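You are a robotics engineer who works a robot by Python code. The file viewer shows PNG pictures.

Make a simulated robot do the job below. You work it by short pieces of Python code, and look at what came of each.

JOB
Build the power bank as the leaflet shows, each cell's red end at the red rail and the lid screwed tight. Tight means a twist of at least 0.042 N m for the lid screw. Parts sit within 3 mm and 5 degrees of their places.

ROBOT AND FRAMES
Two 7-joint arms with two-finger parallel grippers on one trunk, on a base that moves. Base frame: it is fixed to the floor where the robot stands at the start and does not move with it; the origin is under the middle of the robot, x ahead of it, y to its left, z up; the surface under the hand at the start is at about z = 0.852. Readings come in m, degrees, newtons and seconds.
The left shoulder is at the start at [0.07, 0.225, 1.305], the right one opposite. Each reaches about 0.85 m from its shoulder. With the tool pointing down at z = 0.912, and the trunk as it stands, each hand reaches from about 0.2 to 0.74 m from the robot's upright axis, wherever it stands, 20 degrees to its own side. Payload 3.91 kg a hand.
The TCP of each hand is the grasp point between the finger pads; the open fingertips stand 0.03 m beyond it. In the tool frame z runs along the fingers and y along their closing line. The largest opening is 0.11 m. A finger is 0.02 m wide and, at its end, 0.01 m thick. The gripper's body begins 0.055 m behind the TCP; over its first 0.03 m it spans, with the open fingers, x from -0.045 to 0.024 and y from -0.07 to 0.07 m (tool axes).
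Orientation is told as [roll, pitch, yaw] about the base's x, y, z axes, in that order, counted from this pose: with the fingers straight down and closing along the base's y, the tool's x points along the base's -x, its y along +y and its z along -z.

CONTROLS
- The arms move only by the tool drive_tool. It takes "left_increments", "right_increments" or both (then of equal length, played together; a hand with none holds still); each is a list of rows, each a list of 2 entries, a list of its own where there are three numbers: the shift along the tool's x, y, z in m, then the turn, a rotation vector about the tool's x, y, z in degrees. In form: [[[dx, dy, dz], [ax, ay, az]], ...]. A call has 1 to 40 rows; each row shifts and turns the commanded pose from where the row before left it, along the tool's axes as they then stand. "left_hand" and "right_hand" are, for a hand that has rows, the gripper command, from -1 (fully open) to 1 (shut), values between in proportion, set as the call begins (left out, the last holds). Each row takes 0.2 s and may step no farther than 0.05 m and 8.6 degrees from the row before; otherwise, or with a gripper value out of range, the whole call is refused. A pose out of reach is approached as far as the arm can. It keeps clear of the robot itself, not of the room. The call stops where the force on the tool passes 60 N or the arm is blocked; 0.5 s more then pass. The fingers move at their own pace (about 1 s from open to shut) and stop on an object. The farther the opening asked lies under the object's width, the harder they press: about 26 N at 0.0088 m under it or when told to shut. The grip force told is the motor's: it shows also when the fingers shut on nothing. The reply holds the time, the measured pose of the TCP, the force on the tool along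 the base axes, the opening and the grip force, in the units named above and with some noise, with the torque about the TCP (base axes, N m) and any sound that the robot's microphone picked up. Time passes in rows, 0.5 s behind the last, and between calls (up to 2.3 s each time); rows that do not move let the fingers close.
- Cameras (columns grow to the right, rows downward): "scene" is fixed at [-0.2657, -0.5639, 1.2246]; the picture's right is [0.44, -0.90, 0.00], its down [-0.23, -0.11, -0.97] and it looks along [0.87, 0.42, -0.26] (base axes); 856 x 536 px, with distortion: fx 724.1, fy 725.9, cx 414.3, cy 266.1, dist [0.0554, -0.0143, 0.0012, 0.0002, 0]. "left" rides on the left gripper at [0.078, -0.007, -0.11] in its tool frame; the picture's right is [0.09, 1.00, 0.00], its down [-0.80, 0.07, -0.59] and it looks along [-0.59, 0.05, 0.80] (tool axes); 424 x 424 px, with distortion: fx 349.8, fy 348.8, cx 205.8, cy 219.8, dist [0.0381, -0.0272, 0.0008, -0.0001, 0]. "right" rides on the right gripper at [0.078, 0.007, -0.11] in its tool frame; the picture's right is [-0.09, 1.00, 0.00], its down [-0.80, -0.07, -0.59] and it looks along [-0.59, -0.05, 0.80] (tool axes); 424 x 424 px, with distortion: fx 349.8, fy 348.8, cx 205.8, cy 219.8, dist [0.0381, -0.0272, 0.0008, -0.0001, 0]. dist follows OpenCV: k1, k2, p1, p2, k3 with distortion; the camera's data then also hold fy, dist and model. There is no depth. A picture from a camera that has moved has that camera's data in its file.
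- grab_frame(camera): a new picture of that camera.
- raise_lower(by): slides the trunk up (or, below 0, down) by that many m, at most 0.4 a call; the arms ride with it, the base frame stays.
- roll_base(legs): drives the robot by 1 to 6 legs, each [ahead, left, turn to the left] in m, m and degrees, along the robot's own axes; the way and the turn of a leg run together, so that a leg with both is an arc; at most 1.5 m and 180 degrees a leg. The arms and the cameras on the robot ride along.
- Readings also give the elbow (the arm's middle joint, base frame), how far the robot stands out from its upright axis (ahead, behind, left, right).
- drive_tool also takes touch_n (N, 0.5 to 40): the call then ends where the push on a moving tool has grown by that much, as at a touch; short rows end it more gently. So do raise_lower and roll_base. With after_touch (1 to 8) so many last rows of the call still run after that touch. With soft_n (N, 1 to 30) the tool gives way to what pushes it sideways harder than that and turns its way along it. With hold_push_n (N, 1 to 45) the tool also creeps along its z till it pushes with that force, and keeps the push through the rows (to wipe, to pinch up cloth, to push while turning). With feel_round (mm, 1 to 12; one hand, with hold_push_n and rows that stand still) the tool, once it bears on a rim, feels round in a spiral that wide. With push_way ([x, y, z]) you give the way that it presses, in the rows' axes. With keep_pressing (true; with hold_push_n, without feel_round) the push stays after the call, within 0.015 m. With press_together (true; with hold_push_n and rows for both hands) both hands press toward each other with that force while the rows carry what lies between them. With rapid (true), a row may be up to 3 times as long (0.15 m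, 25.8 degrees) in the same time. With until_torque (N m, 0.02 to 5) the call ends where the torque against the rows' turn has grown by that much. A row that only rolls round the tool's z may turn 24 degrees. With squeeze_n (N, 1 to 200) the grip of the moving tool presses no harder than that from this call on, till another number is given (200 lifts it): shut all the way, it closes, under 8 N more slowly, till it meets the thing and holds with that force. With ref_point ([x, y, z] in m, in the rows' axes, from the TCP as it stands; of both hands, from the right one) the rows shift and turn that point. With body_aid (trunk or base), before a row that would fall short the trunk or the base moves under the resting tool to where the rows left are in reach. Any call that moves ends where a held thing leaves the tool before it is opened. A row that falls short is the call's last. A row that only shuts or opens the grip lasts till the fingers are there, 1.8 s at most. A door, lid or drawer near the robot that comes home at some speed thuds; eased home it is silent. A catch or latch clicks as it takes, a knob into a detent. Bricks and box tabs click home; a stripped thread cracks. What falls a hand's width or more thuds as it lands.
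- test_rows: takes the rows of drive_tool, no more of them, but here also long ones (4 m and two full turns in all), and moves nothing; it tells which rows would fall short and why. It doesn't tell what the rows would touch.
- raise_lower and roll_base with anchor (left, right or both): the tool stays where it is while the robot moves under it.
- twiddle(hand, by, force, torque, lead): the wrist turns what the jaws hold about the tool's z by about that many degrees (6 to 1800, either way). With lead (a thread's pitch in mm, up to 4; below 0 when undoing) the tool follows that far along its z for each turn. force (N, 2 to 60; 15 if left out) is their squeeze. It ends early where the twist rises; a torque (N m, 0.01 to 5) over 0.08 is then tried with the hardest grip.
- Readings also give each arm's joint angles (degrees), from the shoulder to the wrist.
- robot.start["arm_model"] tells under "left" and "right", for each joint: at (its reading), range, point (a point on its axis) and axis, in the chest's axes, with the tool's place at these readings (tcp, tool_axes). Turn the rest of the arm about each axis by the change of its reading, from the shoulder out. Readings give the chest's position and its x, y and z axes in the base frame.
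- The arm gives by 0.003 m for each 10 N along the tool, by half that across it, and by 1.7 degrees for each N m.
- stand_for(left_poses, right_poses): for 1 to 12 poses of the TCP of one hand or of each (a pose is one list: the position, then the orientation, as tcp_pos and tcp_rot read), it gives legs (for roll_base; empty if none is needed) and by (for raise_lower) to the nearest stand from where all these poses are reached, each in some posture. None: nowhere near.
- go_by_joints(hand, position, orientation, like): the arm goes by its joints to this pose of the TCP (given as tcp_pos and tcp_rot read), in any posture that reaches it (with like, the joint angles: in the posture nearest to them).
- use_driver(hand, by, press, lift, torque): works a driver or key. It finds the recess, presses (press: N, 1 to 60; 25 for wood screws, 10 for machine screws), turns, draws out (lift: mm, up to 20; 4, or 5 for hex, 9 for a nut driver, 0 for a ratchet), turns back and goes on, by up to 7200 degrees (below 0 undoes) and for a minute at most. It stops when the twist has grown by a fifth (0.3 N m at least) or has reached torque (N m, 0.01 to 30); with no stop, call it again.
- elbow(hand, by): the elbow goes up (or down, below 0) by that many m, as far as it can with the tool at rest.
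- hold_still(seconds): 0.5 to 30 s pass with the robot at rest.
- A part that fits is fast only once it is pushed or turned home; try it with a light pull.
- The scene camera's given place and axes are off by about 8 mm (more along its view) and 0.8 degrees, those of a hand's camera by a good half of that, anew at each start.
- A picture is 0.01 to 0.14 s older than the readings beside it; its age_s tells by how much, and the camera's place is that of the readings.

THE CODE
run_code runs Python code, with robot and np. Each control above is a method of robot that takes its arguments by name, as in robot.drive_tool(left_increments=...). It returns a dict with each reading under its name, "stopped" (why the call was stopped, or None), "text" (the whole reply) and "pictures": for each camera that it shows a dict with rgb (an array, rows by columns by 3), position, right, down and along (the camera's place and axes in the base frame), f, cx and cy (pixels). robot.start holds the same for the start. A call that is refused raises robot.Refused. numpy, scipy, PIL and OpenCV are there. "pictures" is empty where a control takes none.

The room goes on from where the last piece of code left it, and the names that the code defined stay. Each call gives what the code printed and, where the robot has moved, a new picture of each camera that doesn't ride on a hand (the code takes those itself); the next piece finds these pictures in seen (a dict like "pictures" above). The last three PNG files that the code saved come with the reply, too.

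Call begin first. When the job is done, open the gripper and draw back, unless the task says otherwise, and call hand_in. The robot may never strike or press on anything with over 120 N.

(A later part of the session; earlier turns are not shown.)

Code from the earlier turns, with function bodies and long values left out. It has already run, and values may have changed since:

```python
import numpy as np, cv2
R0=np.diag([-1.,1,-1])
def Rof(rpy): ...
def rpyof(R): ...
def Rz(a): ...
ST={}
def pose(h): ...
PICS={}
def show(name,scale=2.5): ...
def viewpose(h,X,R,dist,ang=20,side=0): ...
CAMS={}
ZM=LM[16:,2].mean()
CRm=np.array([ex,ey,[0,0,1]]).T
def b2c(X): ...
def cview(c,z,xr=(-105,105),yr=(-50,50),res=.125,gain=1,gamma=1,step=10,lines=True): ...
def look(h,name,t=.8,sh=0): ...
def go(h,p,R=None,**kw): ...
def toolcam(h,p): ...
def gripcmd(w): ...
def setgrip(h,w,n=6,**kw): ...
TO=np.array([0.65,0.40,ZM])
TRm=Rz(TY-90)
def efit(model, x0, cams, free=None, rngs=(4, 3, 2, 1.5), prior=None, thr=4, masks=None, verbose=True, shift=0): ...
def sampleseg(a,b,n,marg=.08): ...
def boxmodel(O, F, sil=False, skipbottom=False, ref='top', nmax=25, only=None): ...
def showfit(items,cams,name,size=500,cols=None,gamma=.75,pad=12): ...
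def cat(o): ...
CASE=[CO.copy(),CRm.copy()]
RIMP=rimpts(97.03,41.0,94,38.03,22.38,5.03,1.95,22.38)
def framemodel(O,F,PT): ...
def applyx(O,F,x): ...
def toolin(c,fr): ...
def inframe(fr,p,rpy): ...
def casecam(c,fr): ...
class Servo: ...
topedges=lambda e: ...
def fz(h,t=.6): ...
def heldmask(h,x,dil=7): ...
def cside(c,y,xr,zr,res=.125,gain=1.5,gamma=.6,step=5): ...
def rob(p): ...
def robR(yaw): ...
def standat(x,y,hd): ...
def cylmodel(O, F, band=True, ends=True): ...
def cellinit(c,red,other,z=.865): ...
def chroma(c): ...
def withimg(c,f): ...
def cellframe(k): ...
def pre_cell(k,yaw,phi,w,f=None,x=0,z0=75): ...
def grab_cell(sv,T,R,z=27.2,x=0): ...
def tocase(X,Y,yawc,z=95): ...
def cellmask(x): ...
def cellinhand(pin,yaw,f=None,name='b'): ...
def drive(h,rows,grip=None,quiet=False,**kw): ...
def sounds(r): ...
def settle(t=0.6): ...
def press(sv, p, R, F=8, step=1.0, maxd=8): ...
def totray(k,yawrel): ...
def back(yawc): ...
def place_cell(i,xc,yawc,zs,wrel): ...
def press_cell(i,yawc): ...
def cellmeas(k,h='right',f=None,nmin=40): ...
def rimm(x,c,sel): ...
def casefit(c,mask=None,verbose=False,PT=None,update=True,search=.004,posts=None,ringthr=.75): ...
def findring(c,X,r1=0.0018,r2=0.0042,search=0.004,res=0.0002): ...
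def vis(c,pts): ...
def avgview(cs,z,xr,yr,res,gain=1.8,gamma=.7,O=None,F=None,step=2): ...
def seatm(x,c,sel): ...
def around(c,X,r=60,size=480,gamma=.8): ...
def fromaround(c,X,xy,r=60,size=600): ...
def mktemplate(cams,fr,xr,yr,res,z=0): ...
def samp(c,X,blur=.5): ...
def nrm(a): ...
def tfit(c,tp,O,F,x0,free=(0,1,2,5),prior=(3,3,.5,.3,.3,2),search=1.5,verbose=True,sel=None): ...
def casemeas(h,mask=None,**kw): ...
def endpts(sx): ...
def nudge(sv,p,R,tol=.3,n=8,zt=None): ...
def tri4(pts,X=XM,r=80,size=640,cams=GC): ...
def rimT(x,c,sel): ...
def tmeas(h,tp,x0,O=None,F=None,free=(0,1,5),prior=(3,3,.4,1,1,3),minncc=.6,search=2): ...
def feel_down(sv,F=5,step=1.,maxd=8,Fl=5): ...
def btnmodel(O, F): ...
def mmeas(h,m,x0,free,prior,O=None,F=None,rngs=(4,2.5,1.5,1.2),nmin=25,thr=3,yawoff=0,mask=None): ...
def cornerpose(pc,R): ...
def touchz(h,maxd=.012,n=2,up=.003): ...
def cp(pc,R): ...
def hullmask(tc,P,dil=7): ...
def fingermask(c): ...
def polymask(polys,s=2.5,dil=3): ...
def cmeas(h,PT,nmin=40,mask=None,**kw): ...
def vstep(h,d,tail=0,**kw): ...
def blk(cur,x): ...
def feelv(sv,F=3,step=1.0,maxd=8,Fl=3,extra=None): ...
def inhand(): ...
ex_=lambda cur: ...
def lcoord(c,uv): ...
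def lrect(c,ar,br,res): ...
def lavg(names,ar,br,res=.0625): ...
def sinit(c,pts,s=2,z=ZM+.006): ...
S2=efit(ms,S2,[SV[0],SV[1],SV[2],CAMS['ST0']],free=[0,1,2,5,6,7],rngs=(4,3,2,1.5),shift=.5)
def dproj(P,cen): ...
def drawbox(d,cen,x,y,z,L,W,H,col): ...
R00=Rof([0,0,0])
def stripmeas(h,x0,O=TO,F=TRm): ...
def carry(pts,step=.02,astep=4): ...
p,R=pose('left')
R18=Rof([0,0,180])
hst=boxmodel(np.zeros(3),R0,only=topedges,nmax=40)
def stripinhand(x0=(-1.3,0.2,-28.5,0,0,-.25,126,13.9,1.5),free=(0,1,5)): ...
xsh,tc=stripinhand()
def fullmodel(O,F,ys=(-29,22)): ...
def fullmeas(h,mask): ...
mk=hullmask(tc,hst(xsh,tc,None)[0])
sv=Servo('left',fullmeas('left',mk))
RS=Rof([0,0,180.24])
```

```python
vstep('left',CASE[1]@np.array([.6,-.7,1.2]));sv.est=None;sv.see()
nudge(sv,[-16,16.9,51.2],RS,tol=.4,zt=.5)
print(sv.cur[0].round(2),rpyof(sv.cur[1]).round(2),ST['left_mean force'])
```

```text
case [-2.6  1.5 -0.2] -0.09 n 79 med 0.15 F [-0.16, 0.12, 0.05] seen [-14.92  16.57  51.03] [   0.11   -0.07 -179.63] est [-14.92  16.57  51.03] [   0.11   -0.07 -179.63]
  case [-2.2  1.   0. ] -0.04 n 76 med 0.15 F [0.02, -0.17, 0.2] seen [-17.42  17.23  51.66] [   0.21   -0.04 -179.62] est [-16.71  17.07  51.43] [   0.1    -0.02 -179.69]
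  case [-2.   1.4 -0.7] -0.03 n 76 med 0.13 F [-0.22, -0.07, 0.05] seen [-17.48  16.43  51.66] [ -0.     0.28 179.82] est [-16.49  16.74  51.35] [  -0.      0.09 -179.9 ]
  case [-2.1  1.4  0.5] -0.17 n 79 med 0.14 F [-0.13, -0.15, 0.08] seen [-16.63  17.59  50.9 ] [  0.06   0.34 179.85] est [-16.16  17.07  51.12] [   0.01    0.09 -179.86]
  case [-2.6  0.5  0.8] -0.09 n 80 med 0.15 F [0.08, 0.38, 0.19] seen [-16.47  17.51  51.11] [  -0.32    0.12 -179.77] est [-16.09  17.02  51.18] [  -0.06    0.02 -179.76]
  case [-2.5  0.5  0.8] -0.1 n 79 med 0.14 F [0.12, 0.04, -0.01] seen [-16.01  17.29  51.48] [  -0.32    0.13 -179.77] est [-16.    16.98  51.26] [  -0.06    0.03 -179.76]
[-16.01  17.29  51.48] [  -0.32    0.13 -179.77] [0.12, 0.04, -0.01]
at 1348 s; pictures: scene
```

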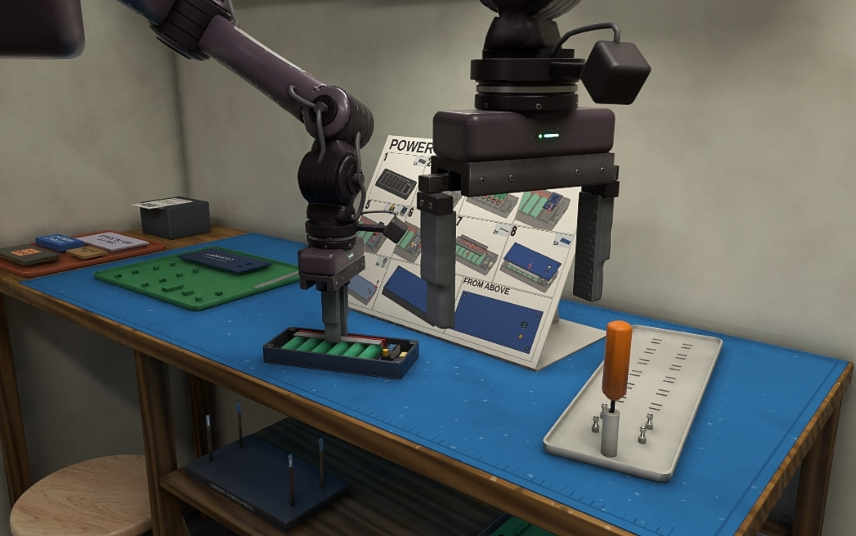

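```python
setgrip('left',0.0175,n=6)
vstep('left',[0,0,4]);vstep('left',[0,0,25])
setgrip('left',0.11,n=4,quiet=True)
R_=CASE[1]@R18;Xb=CASE[0]+CASE[1]@np.array([-14.6,0,20])/1000;p_=viewpose('left',Xb,R_,0.23,22);print(p_)
go('left',p_,R_,quiet=True)
c=look('left','SA0',sh=2.5)
fr=casefit(c,verbose=True)
msc=boxmodel(*fr,only=topedges,nmax=40)
xa=efit(msc,[-14.6,17,21.7,0,0,0,126,13.9,1.5],[c],free=[0,1,5],rngs=(4,2.5,1.5,1.2))
```

```text
left p=[ 0.504  -0.0705  0.9023] rot=[-0.3, 0.0, 98.7] F=[-0.2, 0.6, -0.3] T=[0.02, 0.0, 0.01] open=0.0173 gf=0.0 j=[63.6, 31.5, -101.7, 87.0, -62.5, -21.4, -82.5]
[ 0.48   -0.0821  0.9756]
case [-3.56  1.77 -0.25] [ 0.   -0.01 -0.39] n 142 med 0.16 rings [0, 2] [-0.25 -0.24 -0.5   0.   -0.01 -0.19]
efit [-13.04  17.21  21.7    0.     0.     0.1  126.    13.9    1.5 ] n 98 med px 0.17
at 1356 s; pictures: scene, SA0.png
```

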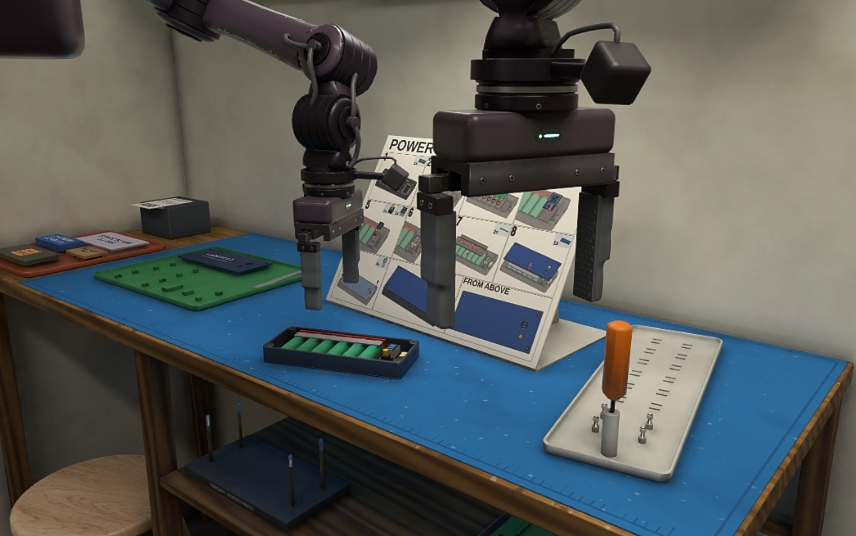

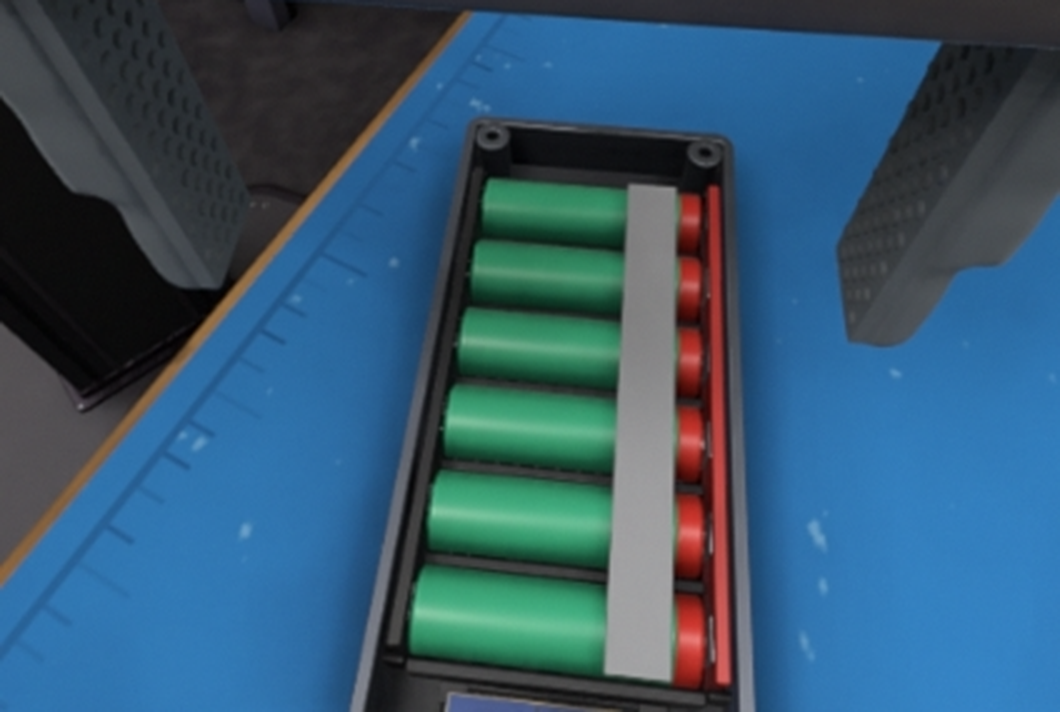

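```python
R_=CASE[1]@Rof([0,0,-90]);Xb=CASE[0]+CASE[1]@np.array([0,0,20])/1000;p_=viewpose('left',Xb,R_,0.24,17);print(p_)
go('left',p_,R_,quiet=True)
c=look('left','SA1',sh=2.5)
fr=casefit(c,verbose=True)
msc=boxmodel(*fr,only=topedges,nmax=40)
xa=efit(msc,[-14,17,21.7,0,0,0,126,13.9,1.5],[c],free=[0,1,5,6],rngs=(4,2.5,1.5,1.2))
cview(casecam(c,fr),21.3,res=.125).save('a.png')
```

```text
[ 0.4822 -0.0942  0.9917]
case [-3.33  2.25  0.22] [-0.01 -0.   -0.36] n 218 med 0.11 rings [0, 1, 2, 3] [-0.01  0.05  0.07 -0.01 -0.    0.02]
efit [-12.8   17.03  21.7    0.     0.     0.1  126.1   13.9    1.5 ] n 98 med px 0.11
at 1360 s; pictures: scene, SA1.png, a.png
```

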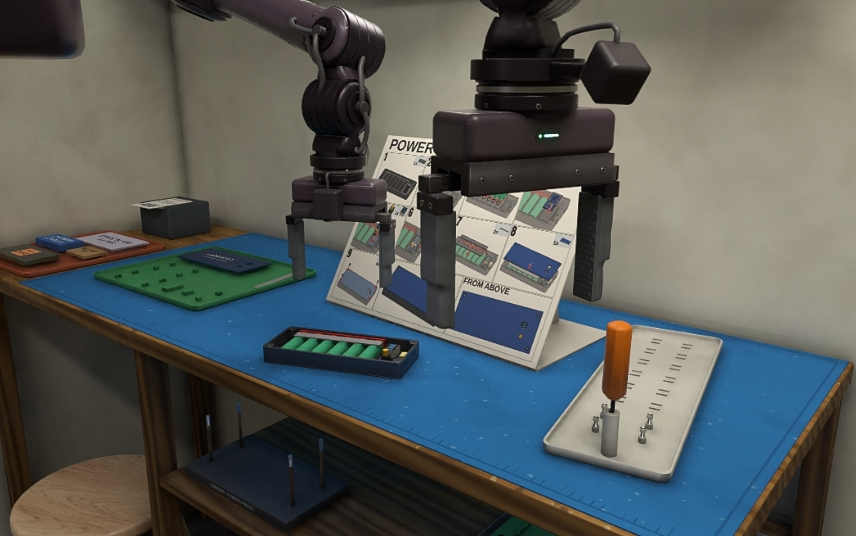

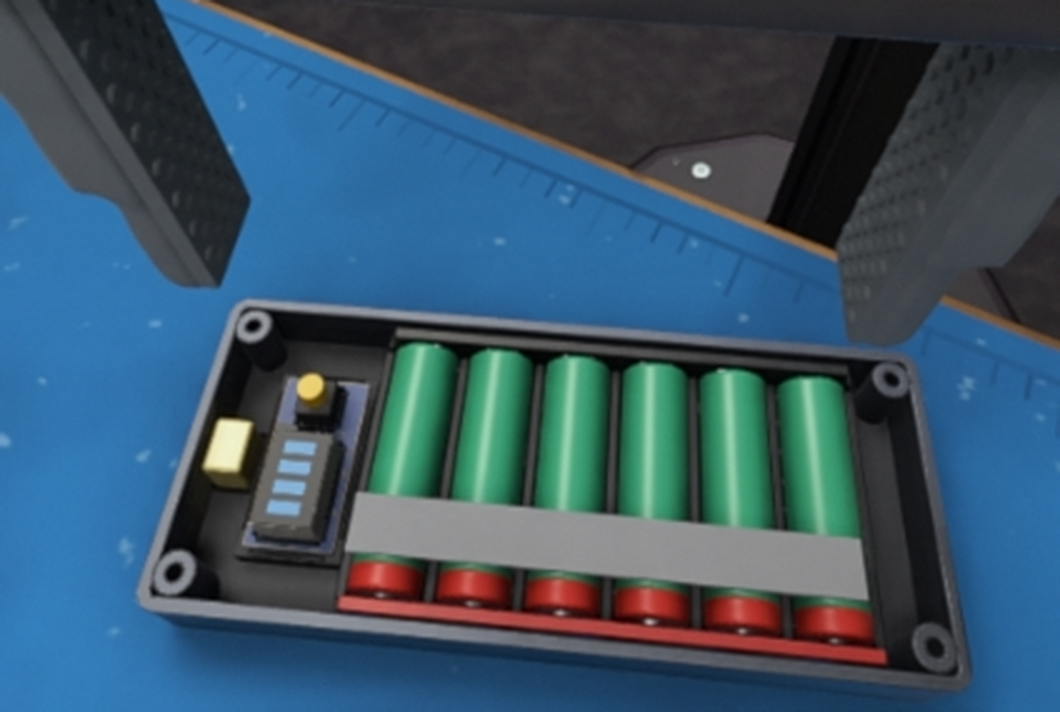

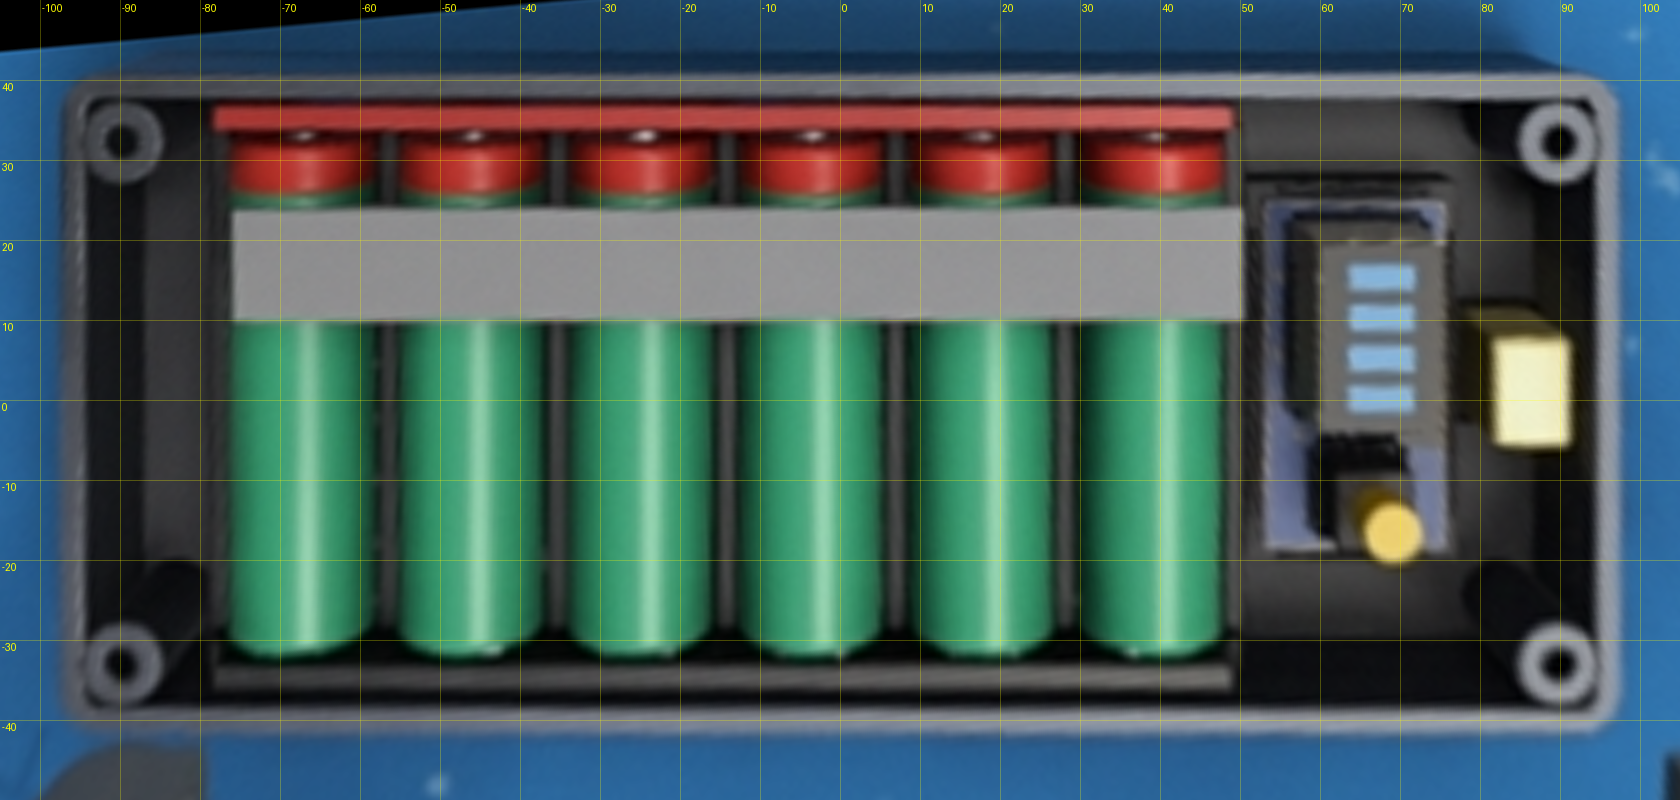

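```python
o=[]
for s in(1,-1):
    o+=[sampleseg([-90,s*41,22.38],[90,s*41,22.38],40,0),sampleseg([-82,s*38.03,22.38],[82,s*38.03,22.38],36,0)]
    for xe in(49.3,-78.65): o+=[sampleseg([xe,s*34.5,20.5],[xe,s*35.7,20.5],6,0)]
o+=[sampleseg([-76,33.6,20.5],[47,33.6,20.5],20,0),sampleseg([-76,36.6,20.5],[47,36.6,20.5],20,0)]
RAILP=cat(o)
def railmeas(h,mask=None):
    def meas():
        c=look(h,'K1');m=framemodel(*CASE,RAILP)
        x=efit(m,np.zeros(6),[c],rngs=(4,2.5,1.5,1.2),prior=[2,2,.5,.05,.05,.3],masks=[fingermask(c) if mask is None else mask|fingermask(c)],verbose=False)
        fr=applyx(*CASE,x);meas.fr=fr;meas.c=c
        print('  case',b2c(fr[0]).round(1),round(np.degrees(np.arctan2(*(CRm.T@fr[1])[[1,0],0])),2),'n',efit.n,'med',round(efit.med,2),'F',ST[h+'_mean force'],end=' ')
        assert efit.n>40 and efit.med<.5
        CASE[:]=[np.array([fr[0][0],fr[0][1],.8*CASE[0][2]+.2*fr[0][2]]),Rz(np.degrees(np.arctan2(fr[1][1,0],fr[1][0,0])))]
        return toolin(c,fr)
    return meas
def stripin(fr,c,x0,free=(0,1,5)):
    return efit(boxmodel(*fr,only=topedges,nmax=40),[x0[0],x0[1],21.6,0,0,0,126,13.9,1.5],[c],free=free,rngs=(4,2.5,1.5,1.2),verbose=False)
go('left',*inframe(CASE,[-13,17,100],[0,0,180]),grip=gripcmd(.019),quiet=True)
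go('left',*inframe(CASE,[-13,17,62],[0,0,180]),quiet=True,step=.015)
sv=Servo('left',railmeas('left'));sv.see()
sv.to([-13,17,54],R18,step=4);sv.see()
print(stripin(sv.meas.fr,sv.meas.c,[-13,17]).round(2))
showfit([(framemodel(*sv.meas.fr,RAILP),np.zeros(6))],[sv.meas.c],'a',size=1100)
```

```text
case [-4.5  1.7 -0.1] -0.38 n 105 med 0.11 F [-0.34, -0.16, -0.04] seen [-12.68  16.3   61.99] [  0.12  -0.26 179.96] est [-12.68  16.3   61.99] [  0.12  -0.26 179.96]
  case [-3.7  1.3  0.4] -0.39 n 103 med 0.14 F [0.19, 0.23, -0.03] seen [-14.21  16.15  53.56] [  0.03   0.1  179.91] est [-13.61  16.58  53.78] [  0.02   0.05 179.96]
[-12.7   17.15  21.6    0.     0.     0.06 126.    13.9    1.5 ]
at 1367 s; pictures: scene, a.png
```

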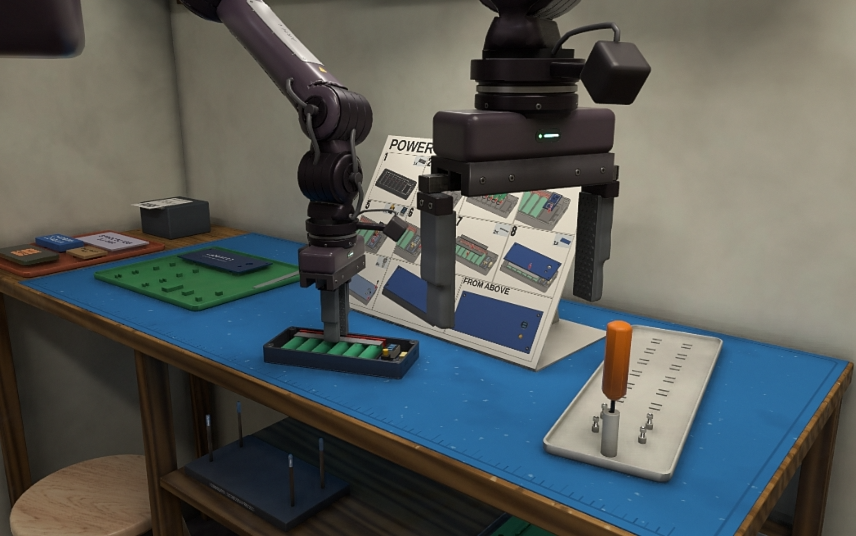

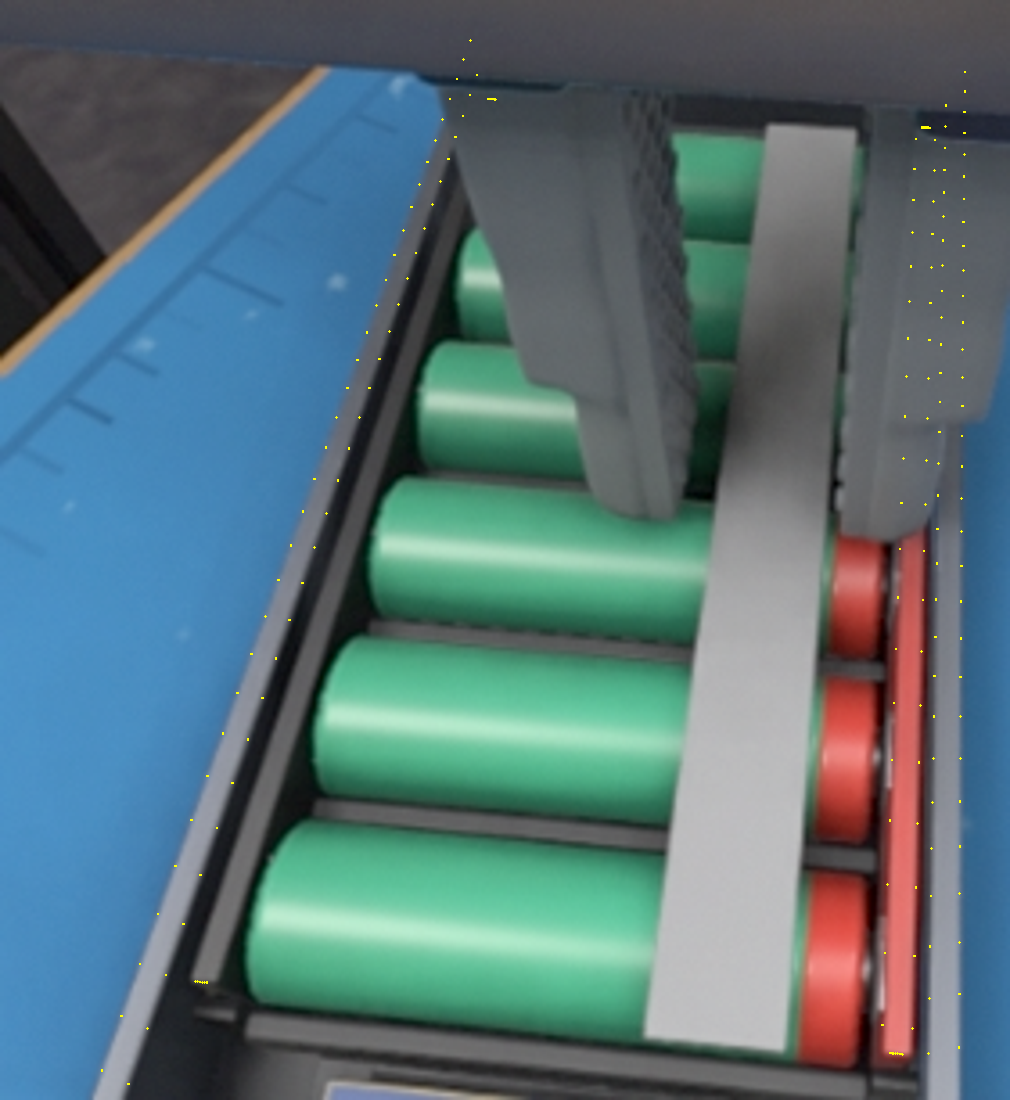

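```python
nudge(sv,[-13.5,17.0,53],R18,tol=.7)
feelv(sv,F=.6,step=.7,maxd=4.2)
setgrip('left',None,n=8,squeeze_n=10)
cur=sv.meas();print(cur[0].round(2),stripin(sv.meas.fr,sv.meas.c,[-13,17]).round(2))
```

```text
case [-3.4  1.4 -0. ] -0.4 n 103 med 0.11 F [-0.22, 0.11, 0.27] seen [-14.12  16.79  52.93] [ -0.     0.12 179.95] est [-13.71  16.93  52.98] [ -0.     0.04 179.98]
  case [-3.4  1.4  0. ] -0.38 n 103 med 0.12 F [0.0, -0.17, 0.19] d 0.7 [-14.11  16.87  52.97] [ -0.    0.1 179.9] 
  case [-3.6  1.8 -0.4] -0.38 n 102 med 0.09 F [0.05, -0.2, -0.07] d 1.4 [-14.28  16.92  51.45] [ -0.    0.2 179.9] 
  case [-3.6  1.9 -0.3] -0.35 n 102 med 0.11 F [-0.02, 0.2, -0.23] d 2.0999999999999996 [-14.22  17.01  51.5 ] [ -0.    0.2 179.9] 
  case [-3.6  1.9 -0.3] -0.38 n 102 med 0.12 F [0.09, 0.02, -0.19] d 2.8 [-13.82  16.73  50.92] [ -0.    0.2 179.9] 
  case [-3.3  2.1  0.1] -0.44 n 102 med 0.19 F [-0.19, 0.46, 1.21] d 3.5 [-13.44  17.22  50.61] [ -0.1   0.1 180. ] 
left p=[ 0.5048 -0.0716  0.9028] rot=[-0.2, 0.1, 98.5] F=[-0.2, 0.5, 2.2] T=[0.06, -0.03, -0.01] open=0.0134 gf=10.5 j=[76.9, 26.2, -121.9, 88.7, -51.8, -11.2, -73.2]
  case [-3.4  1.9 -0.1] -0.43 n 99 med 0.13 F [0.33, -0.45, 1.48] [-13.55  16.99  50.49] [-13.34  16.87  21.6    0.     0.     0.25 126.    13.9    1.5 ]
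at 1378 s; pictures: scene
```

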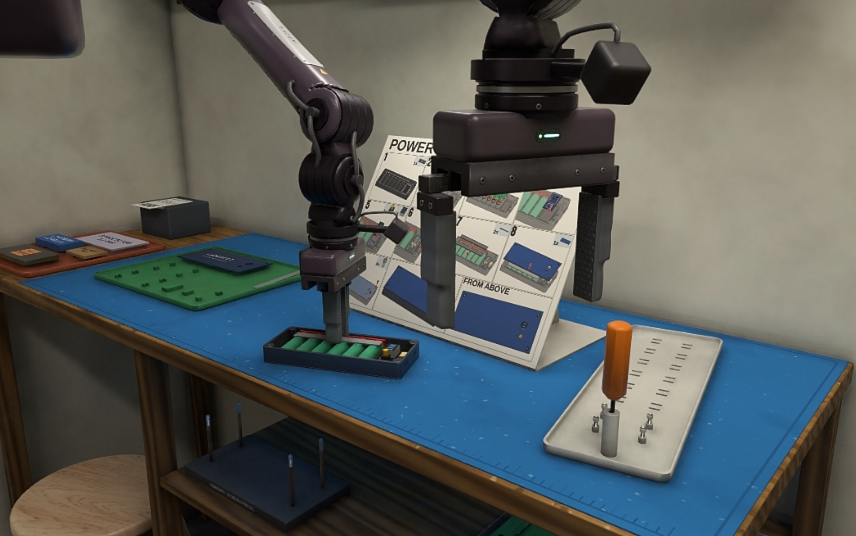

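```python
def stripservo(sv,tx,ty,zt=51.2,tol=.4,n=7):
    for i in range(n):
        cur=sv.meas();xs=stripin(sv.meas.fr,sv.meas.c,[tx,ty]);e=np.array([tx-xs[0],ty-xs[1],zt-cur[0][2]])
        print('tool',cur[0].round(2),'strip',xs[[0,1,5]].round(2))
        if np.abs(e[:2]).max()<tol and abs(e[2])<.6: return xs
        vstep(sv.h,CASE[1]@(e*.7))
    return xs
vstep('left',CASE[1]@np.array([-1.0,0,1.3]))
xs=stripservo(sv,-14.6,17)
```

```text
case [-3.6  2.5  0.5] -0.37 n 107 med 0.11 F [0.15, -0.04, 0.02] tool [-14.48  17.33  51.28] strip [-14.46  17.13   0.24]
at 1379 s; pictures: scene
```

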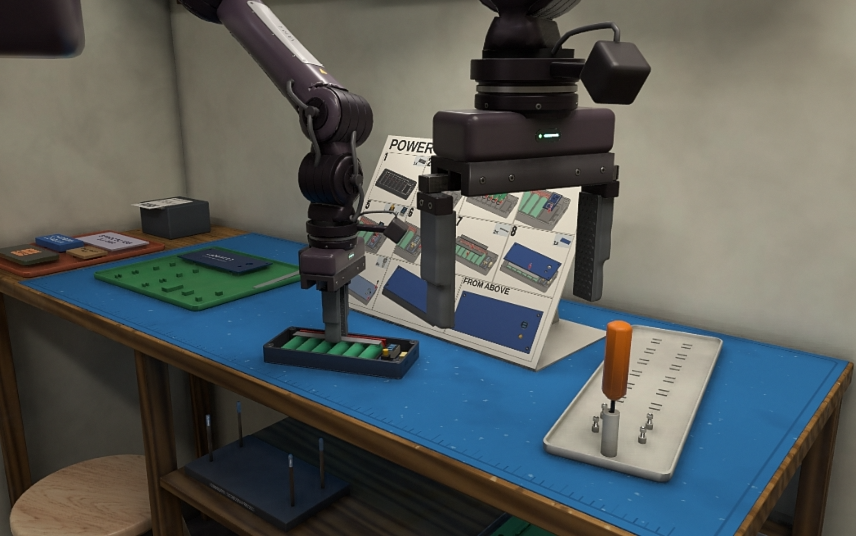

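```python
setgrip('left',0.0178,n=6)
cur=sv.meas();print(cur[0].round(2),stripin(sv.meas.fr,sv.meas.c,[-14.6,17]).round(2))
vstep('left',[0,0,4]);vstep('left',[0,0,20])
setgrip('left',0.024,n=3,quiet=True)
cur=sv.meas();print(cur[0].round(2),stripin(sv.meas.fr,sv.meas.c,[-14.6,17]).round(2))
p,R=pose('left')
fs2=applyx(TO,TRm,S2)
go('left',[p[0],p[1],0.96],R,quiet=True)
go('left',[0.60,0.17,0.97],Rof([0,0,-215]),quiet=True)
go('left',*inframe(fs2,[0,0,85],[0,0,0]),quiet=True)
go('left',*inframe(fs2,[0,0,50],[0,0,0]),quiet=True,step=.02)
sv=Servo('left',stripmeas('left',S2));sv.see();sv.see()
show('K1',2.5)
```

```text
left p=[ 0.5056 -0.0694  0.9029] rot=[-0.2, 0.0, 98.5] F=[0.4, -0.4, 0.0] T=[-0.01, -0.01, 0.02] open=0.0195 gf=0.1 j=[77.0, 26.5, -121.9, 89.1, -51.9, -11.3, -73.2]
  case [-2.7  1.9  0.2] -0.54 n 62 med 0.24 F [-0.08, 0.08, 0.1] [-16.47  17.78  50.65] [-14.46  19.51  21.6    0.     0.     0.27 126.    13.9    1.5 ]
  case [-3.5  2.4 -3.4] -0.68 n 85 med 0.07 F [0.33, 0.24, 0.27] [-13.85  16.49  79.66] [-13.88  17.69  21.6    0.     0.     0.41 126.    13.9    1.5 ]
  obj [160.79 145.86   4.66 -81.67] n 98 med 0.11 F [0.04, -0.28, 0.04] seen [-1.37 -0.96 51.38] [0.11 0.22 0.3 ] est [-1.37 -0.96 51.38] [0.11 0.22 0.3 ]
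  obj [160.77 145.85   4.71 -81.68] n 98 med 0.11 F [0.07, 0.02, -0.32] seen [-1.43 -1.04 51.43] [0.11 0.22 0.32] est [-1.4 -1.  51.4] [0.11 0.22 0.31]
at 1392 s; pictures: scene, K1.png
```

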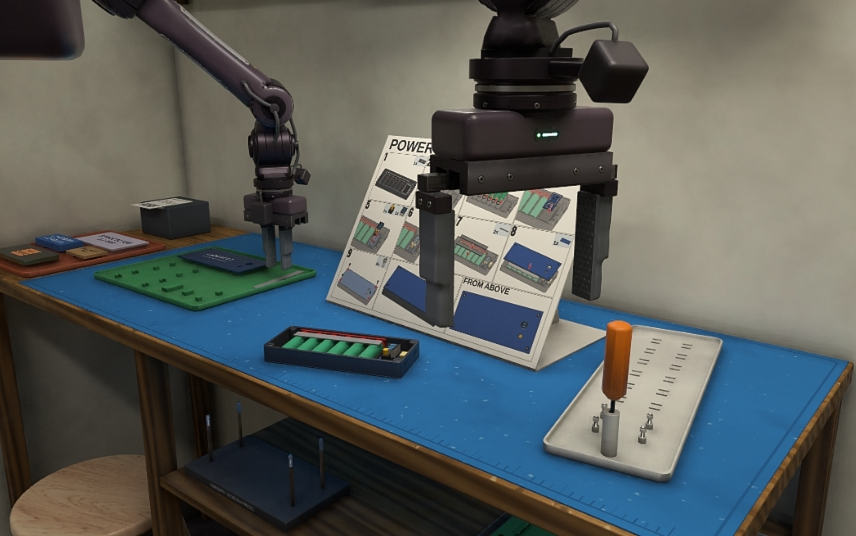

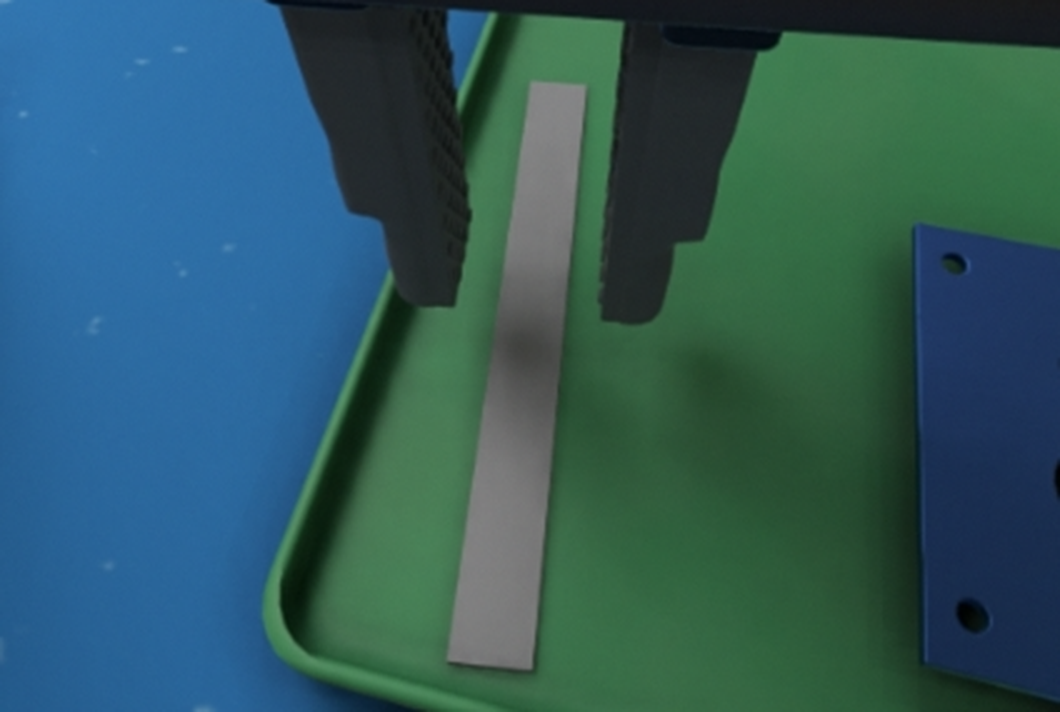

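```python
CASE[0][2]=ZM
setgrip('left',0.0195,n=5)
sv.to([0,0,40],R00,step=5);sv.see()
nudge(sv,[0,0,35],R00,tol=.6)
feelv(sv,F=1.0,step=.8,maxd=8)
show('K1',2.5)
```

```text
left p=[0.756  0.2092 0.9086] rot=[0.1, 0.1, 174.7] F=[0.5, 0.2, 0.8] T=[-0.01, 0.0, -0.01] open=0.0192 gf=0.1 j=[72.5, 58.4, -116.1, 61.2, -48.8, 10.0, -50.2]
  obj [161.27 145.58   4.26 -81.73] n 87 med 0.11 F [-0.17, -0.03, 0.01] seen [-0.   -0.65 39.96] [ 0.06  0.02 -0.19] est [-0.   -0.22 39.99] [ 0.02  0.01 -0.06]
  obj [161.43 145.63   3.93 -81.69] n 85 med 0.08 F [0.0, 0.31, -0.06] seen [ 0.11 -0.16 35.79] [-0.01  0.02 -0.17] est [ 0.03 -0.04 35.2 ] [-0.    0.   -0.04]
  obj [161.68 145.42   4.66 -81.73] n 84 med 0.08 F [0.23, -0.09, -0.05] d 0.8 [-0.21  0.58 34.82] [ 0.1  0.  -0.2] 
  obj [161.31 145.11   4.06 -81.73] n 84 med 0.08 F [0.07, 0.07, -0.22] d 1.6 [-0.61 -0.03 34.52] [ 0.1  0.  -0.2] 
  obj [161.28 146.29   4.18 -81.7 ] n 83 med 0.07 F [-0.16, -0.11, 0.01] d 2.4000000000000004 [-0.36 -0.01 33.45] [ 0.   0.  -0.2] 
  obj [160.79 146.45   4.16 -81.66] n 83 med 0.09 F [-0.13, -0.42, -0.05] d 3.2 [-0.13 -0.08 32.6 ] [ 0.  -0.  -0.2] 
  obj [160.77 146.48   4.22 -81.66] n 83 med 0.07 F [-0.1, -0.23, 0.1] d 4.0 [-0.14 -0.11 32.59] [ 0.  -0.  -0.2] 
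  obj [162.13 145.08   3.68 -81.71] n 83 med 0.08 F [-0.23, 0.12, 0.23] d 4.8 [ 0.12 -0.16 31.67] [ 0.1  0.  -0.2] 
  obj [161.25 146.11   4.92 -81.67] n 81 med 0.08 F [-0.05, -0.24, 0.38] d 5.6 [-0.71  0.36 30.18] [ 0.   0.  -0.2] 
  obj [161.46 145.98   4.46 -81.69] n 81 med 0.09 F [0.17, 0.29, 0.97] d 6.3999999999999995 [-0.63  0.22 29.84] [-0.   0.1 -0.2] 
  obj [161.47 145.98   4.41 -81.69] n 81 med 0.1 F [0.71, 0.5, 2.52] d 7.199999999999999 [-0.64  0.21 29.88] [-0.   0.1 -0.2]
at 1408 s; pictures: scene, K1.png
```

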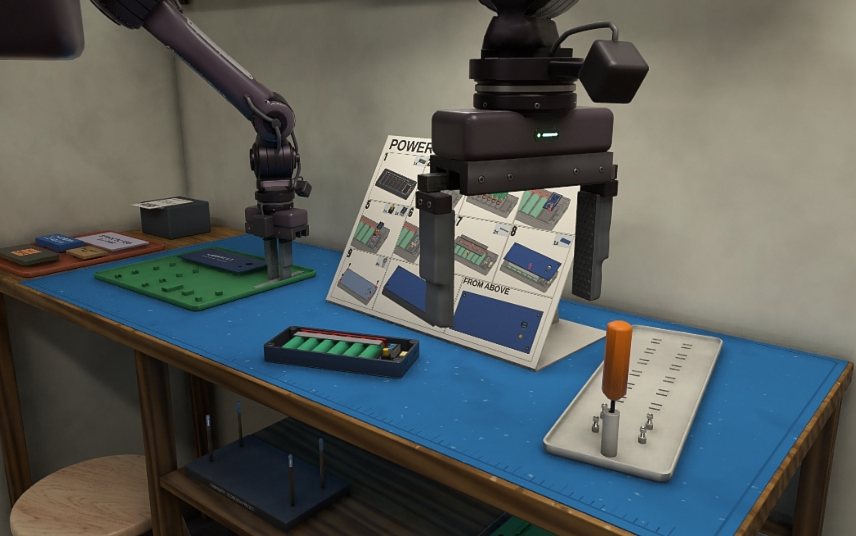

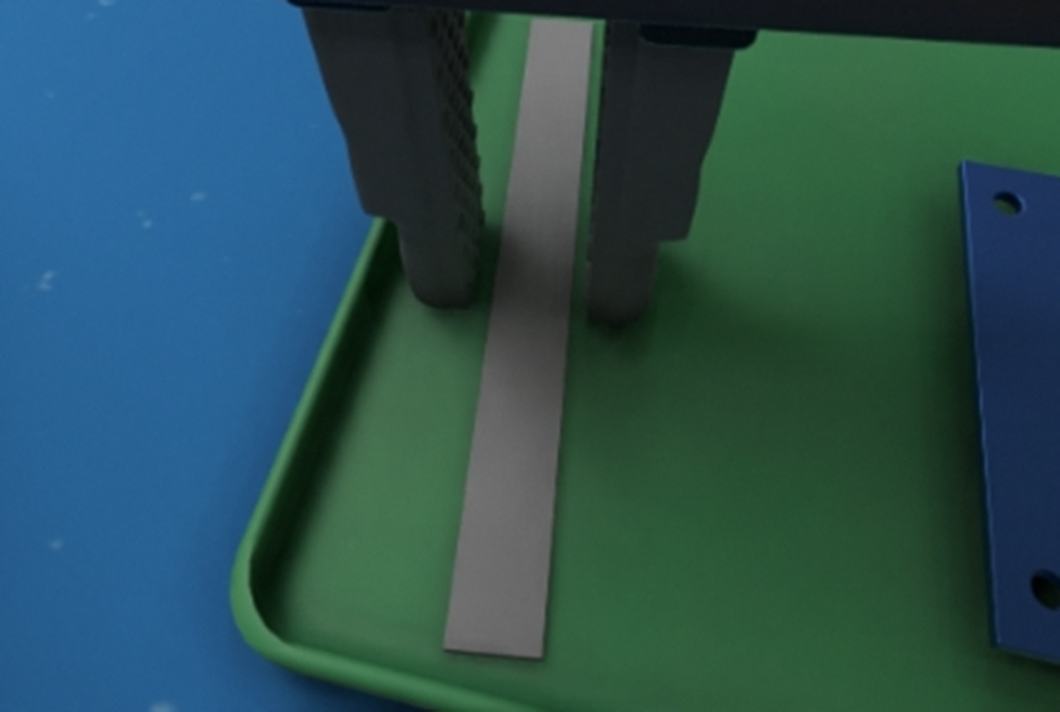

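```python
setgrip('left',None,n=8,squeeze_n=12)
vstep('left',[0,0,1.5]);vstep('left',[0,0,3],tail=1);cur=sv.meas();print(cur[0].round(2),rpyof(cur[1]).round(2),ST['left_opening'],ST['left_tcp_pos'])
assert cur[0][2]<30.5 and ST['left_opening']>.012
p,R=pose('left')
R_=CASE[1]@Rof([0,0,-90]);p_=CASE[0]+CASE[1]@np.array([0,-20,125])/1000
carry([([p[0],p[1],0.95],R),([0.60,0.16,0.97],Rof([0,0,-180])),(p_,R_)])
c=look('left','K1',sh=2.5);xsh,tc=stripinhand(x0=(0,0.2,-28.5,0,0,-.25,126,13.9,1.5));mk=hullmask(tc,hst(xsh,tc,None)[0])
fr=casefit(c,mask=mk,verbose=True,search=.006)
print(stripin(fr,c,[-14.6,18]).round(2))
cview(casecam(c,fr),21.3,res=.125).save('a.png')
```

```text
left p=[0.7546 0.2069 0.8865] rot=[0.0, 0.0, 174.3] F=[0.3, 0.1, 2.4] T=[-0.01, -0.04, 0.02] open=0.0134 gf=9.8 j=[69.0, 55.3, -116.1, 57.0, -46.1, 11.3, -50.4]
  obj [161.83 146.19   9.18 -81.93] n 51 med 0.07 F [-0.23, -0.04, 0.02] [-0.29 -0.17 28.24] [0.03 0.02 0.09] 0.0134 [0.7549, 0.2086, 0.89]
[0.752, 0.2073, 0.9495] 0.0134 None
[0.602, 0.1595, 0.969] 0.0134 None
[0.4698, -0.0895, 0.9788] 0.0134 None
efit [  0.13   0.22 -28.5    0.     0.    -0.16 126.    13.9    1.5 ] n 51 med px 0.12
case [-2.79  2.94 -0.58] [ 0.01  0.01 -0.45] n 188 med 0.12 rings [0, 1, 3] [ 0.04  0.02 -0.13  0.01  0.01  0.  ]
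[-13.77  16.53  21.6    0.     0.     0.36 126.    13.9    1.5 ]
at 1421 s; pictures: scene, K1.png, a.png
```

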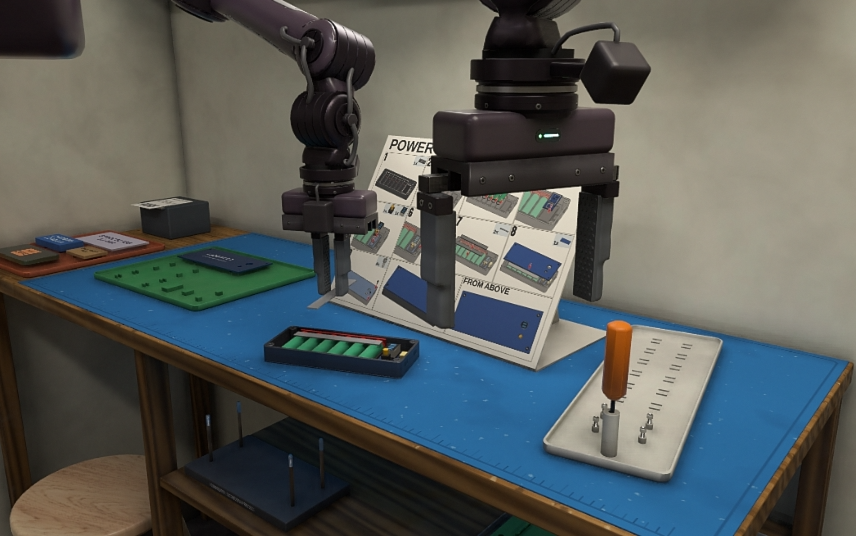

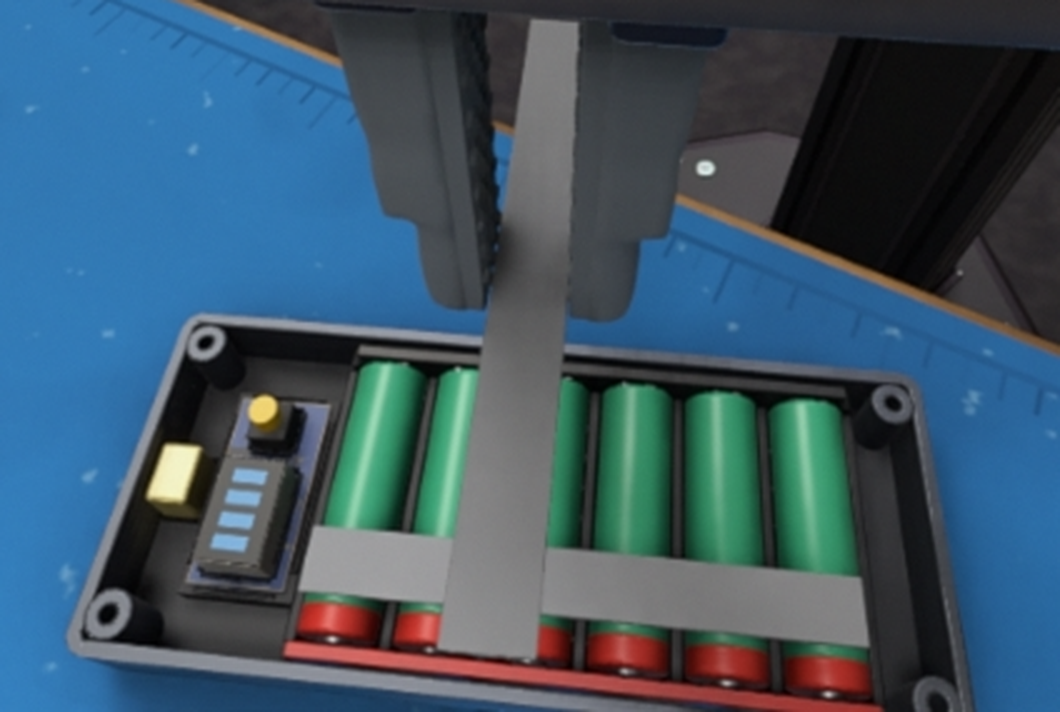

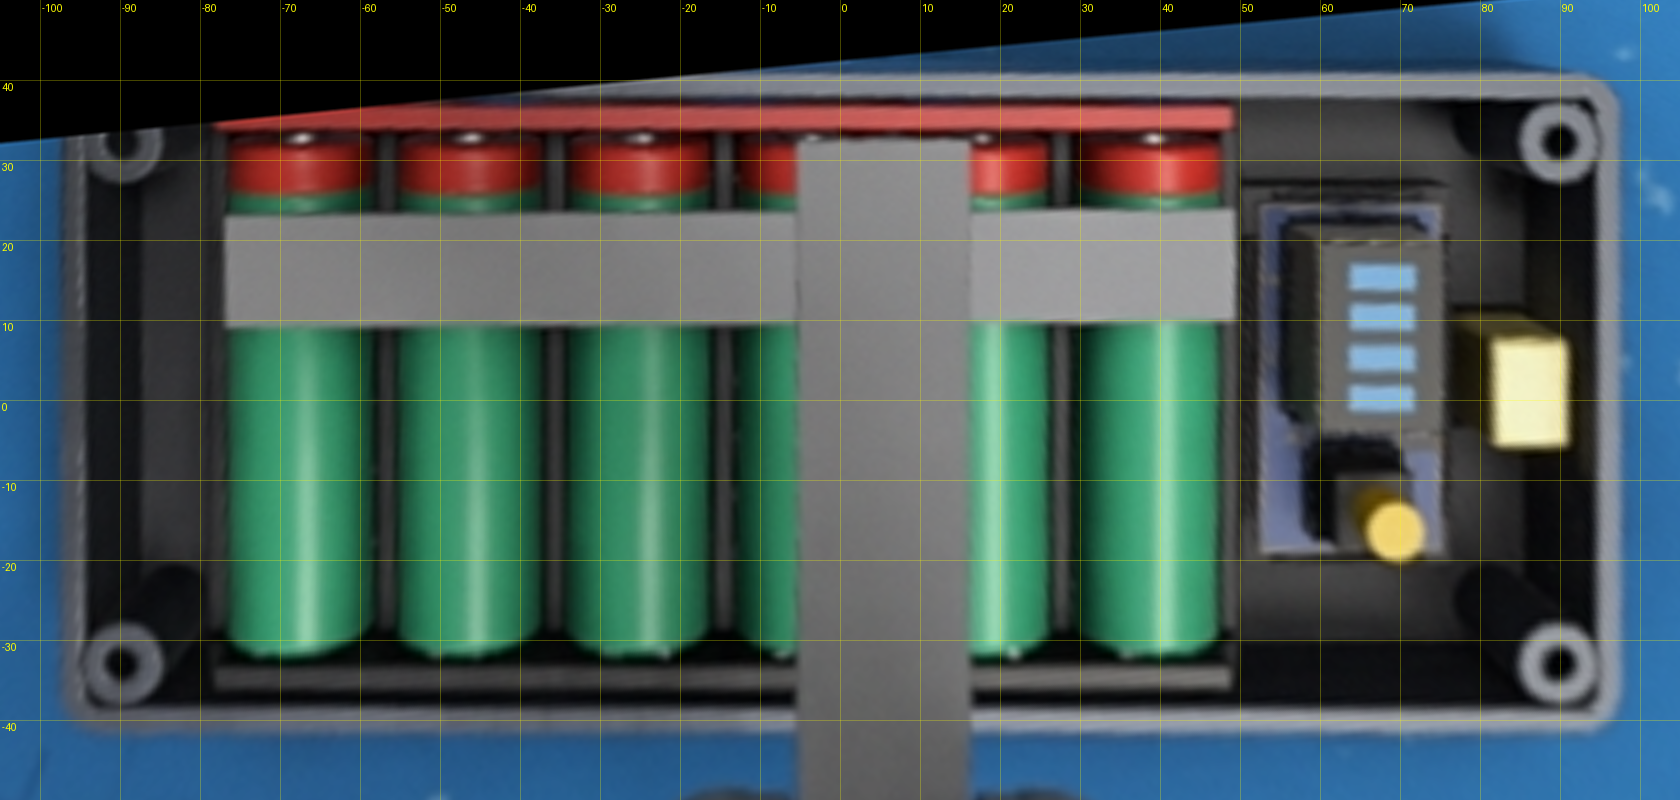

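```python
carry([inframe(CASE,[-14.5,-17,100],[0,0,180.15])])
sv=Servo('left',railmeas('left',mk));sv.see()
RS=Rof([0,0,180.15])
sv.to([-14.5,-17,66],RS);sv.see()
sv.to([-14.5,-17,55],RS,step=4);sv.see()
showfit([(framemodel(*sv.meas.fr,RAILP),np.zeros(6))],[sv.meas.c],'a',size=1100)
print(stripinhand(x0=xsh)[0])
```

```text
[0.4726, -0.0738, 0.9498] 0.0134 None
  case [-3.7  4.  -0.3] -0.73 n 141 med 0.13 F [0.01, -0.02, 0.09] seen [-14.46 -17.69  99.24] [   0.08   -0.3  -179.73] est [-14.46 -17.69  99.24] [   0.08   -0.3  -179.73]
  case [-3.9  3.5 -0.5] -0.77 n 138 med 0.16 F [0.2, -0.05, 0.26] seen [-14.4  -16.8   65.59] [  -0.16    0.02 -179.71] est [-14.45 -16.9   65.79] [  -0.08    0.01 -179.78]
  case [-4.1  4.1  0.4] -0.72 n 128 med 0.15 F [0.16, 0.27, -0.11] seen [-13.87 -17.3   54.98] [  -0.1     0.08 -179.72] est [-14.29 -17.1   54.99] [  -0.03    0.03 -179.81]
efit [  0.28   0.18 -28.5    0.     0.    -0.11 126.    13.9    1.5 ] n 51 med px 0.12
[  0.284    0.1759 -28.5      0.       0.      -0.115  126.      13.9      1.5   ]
at 1430 s; pictures: scene, a.png
```

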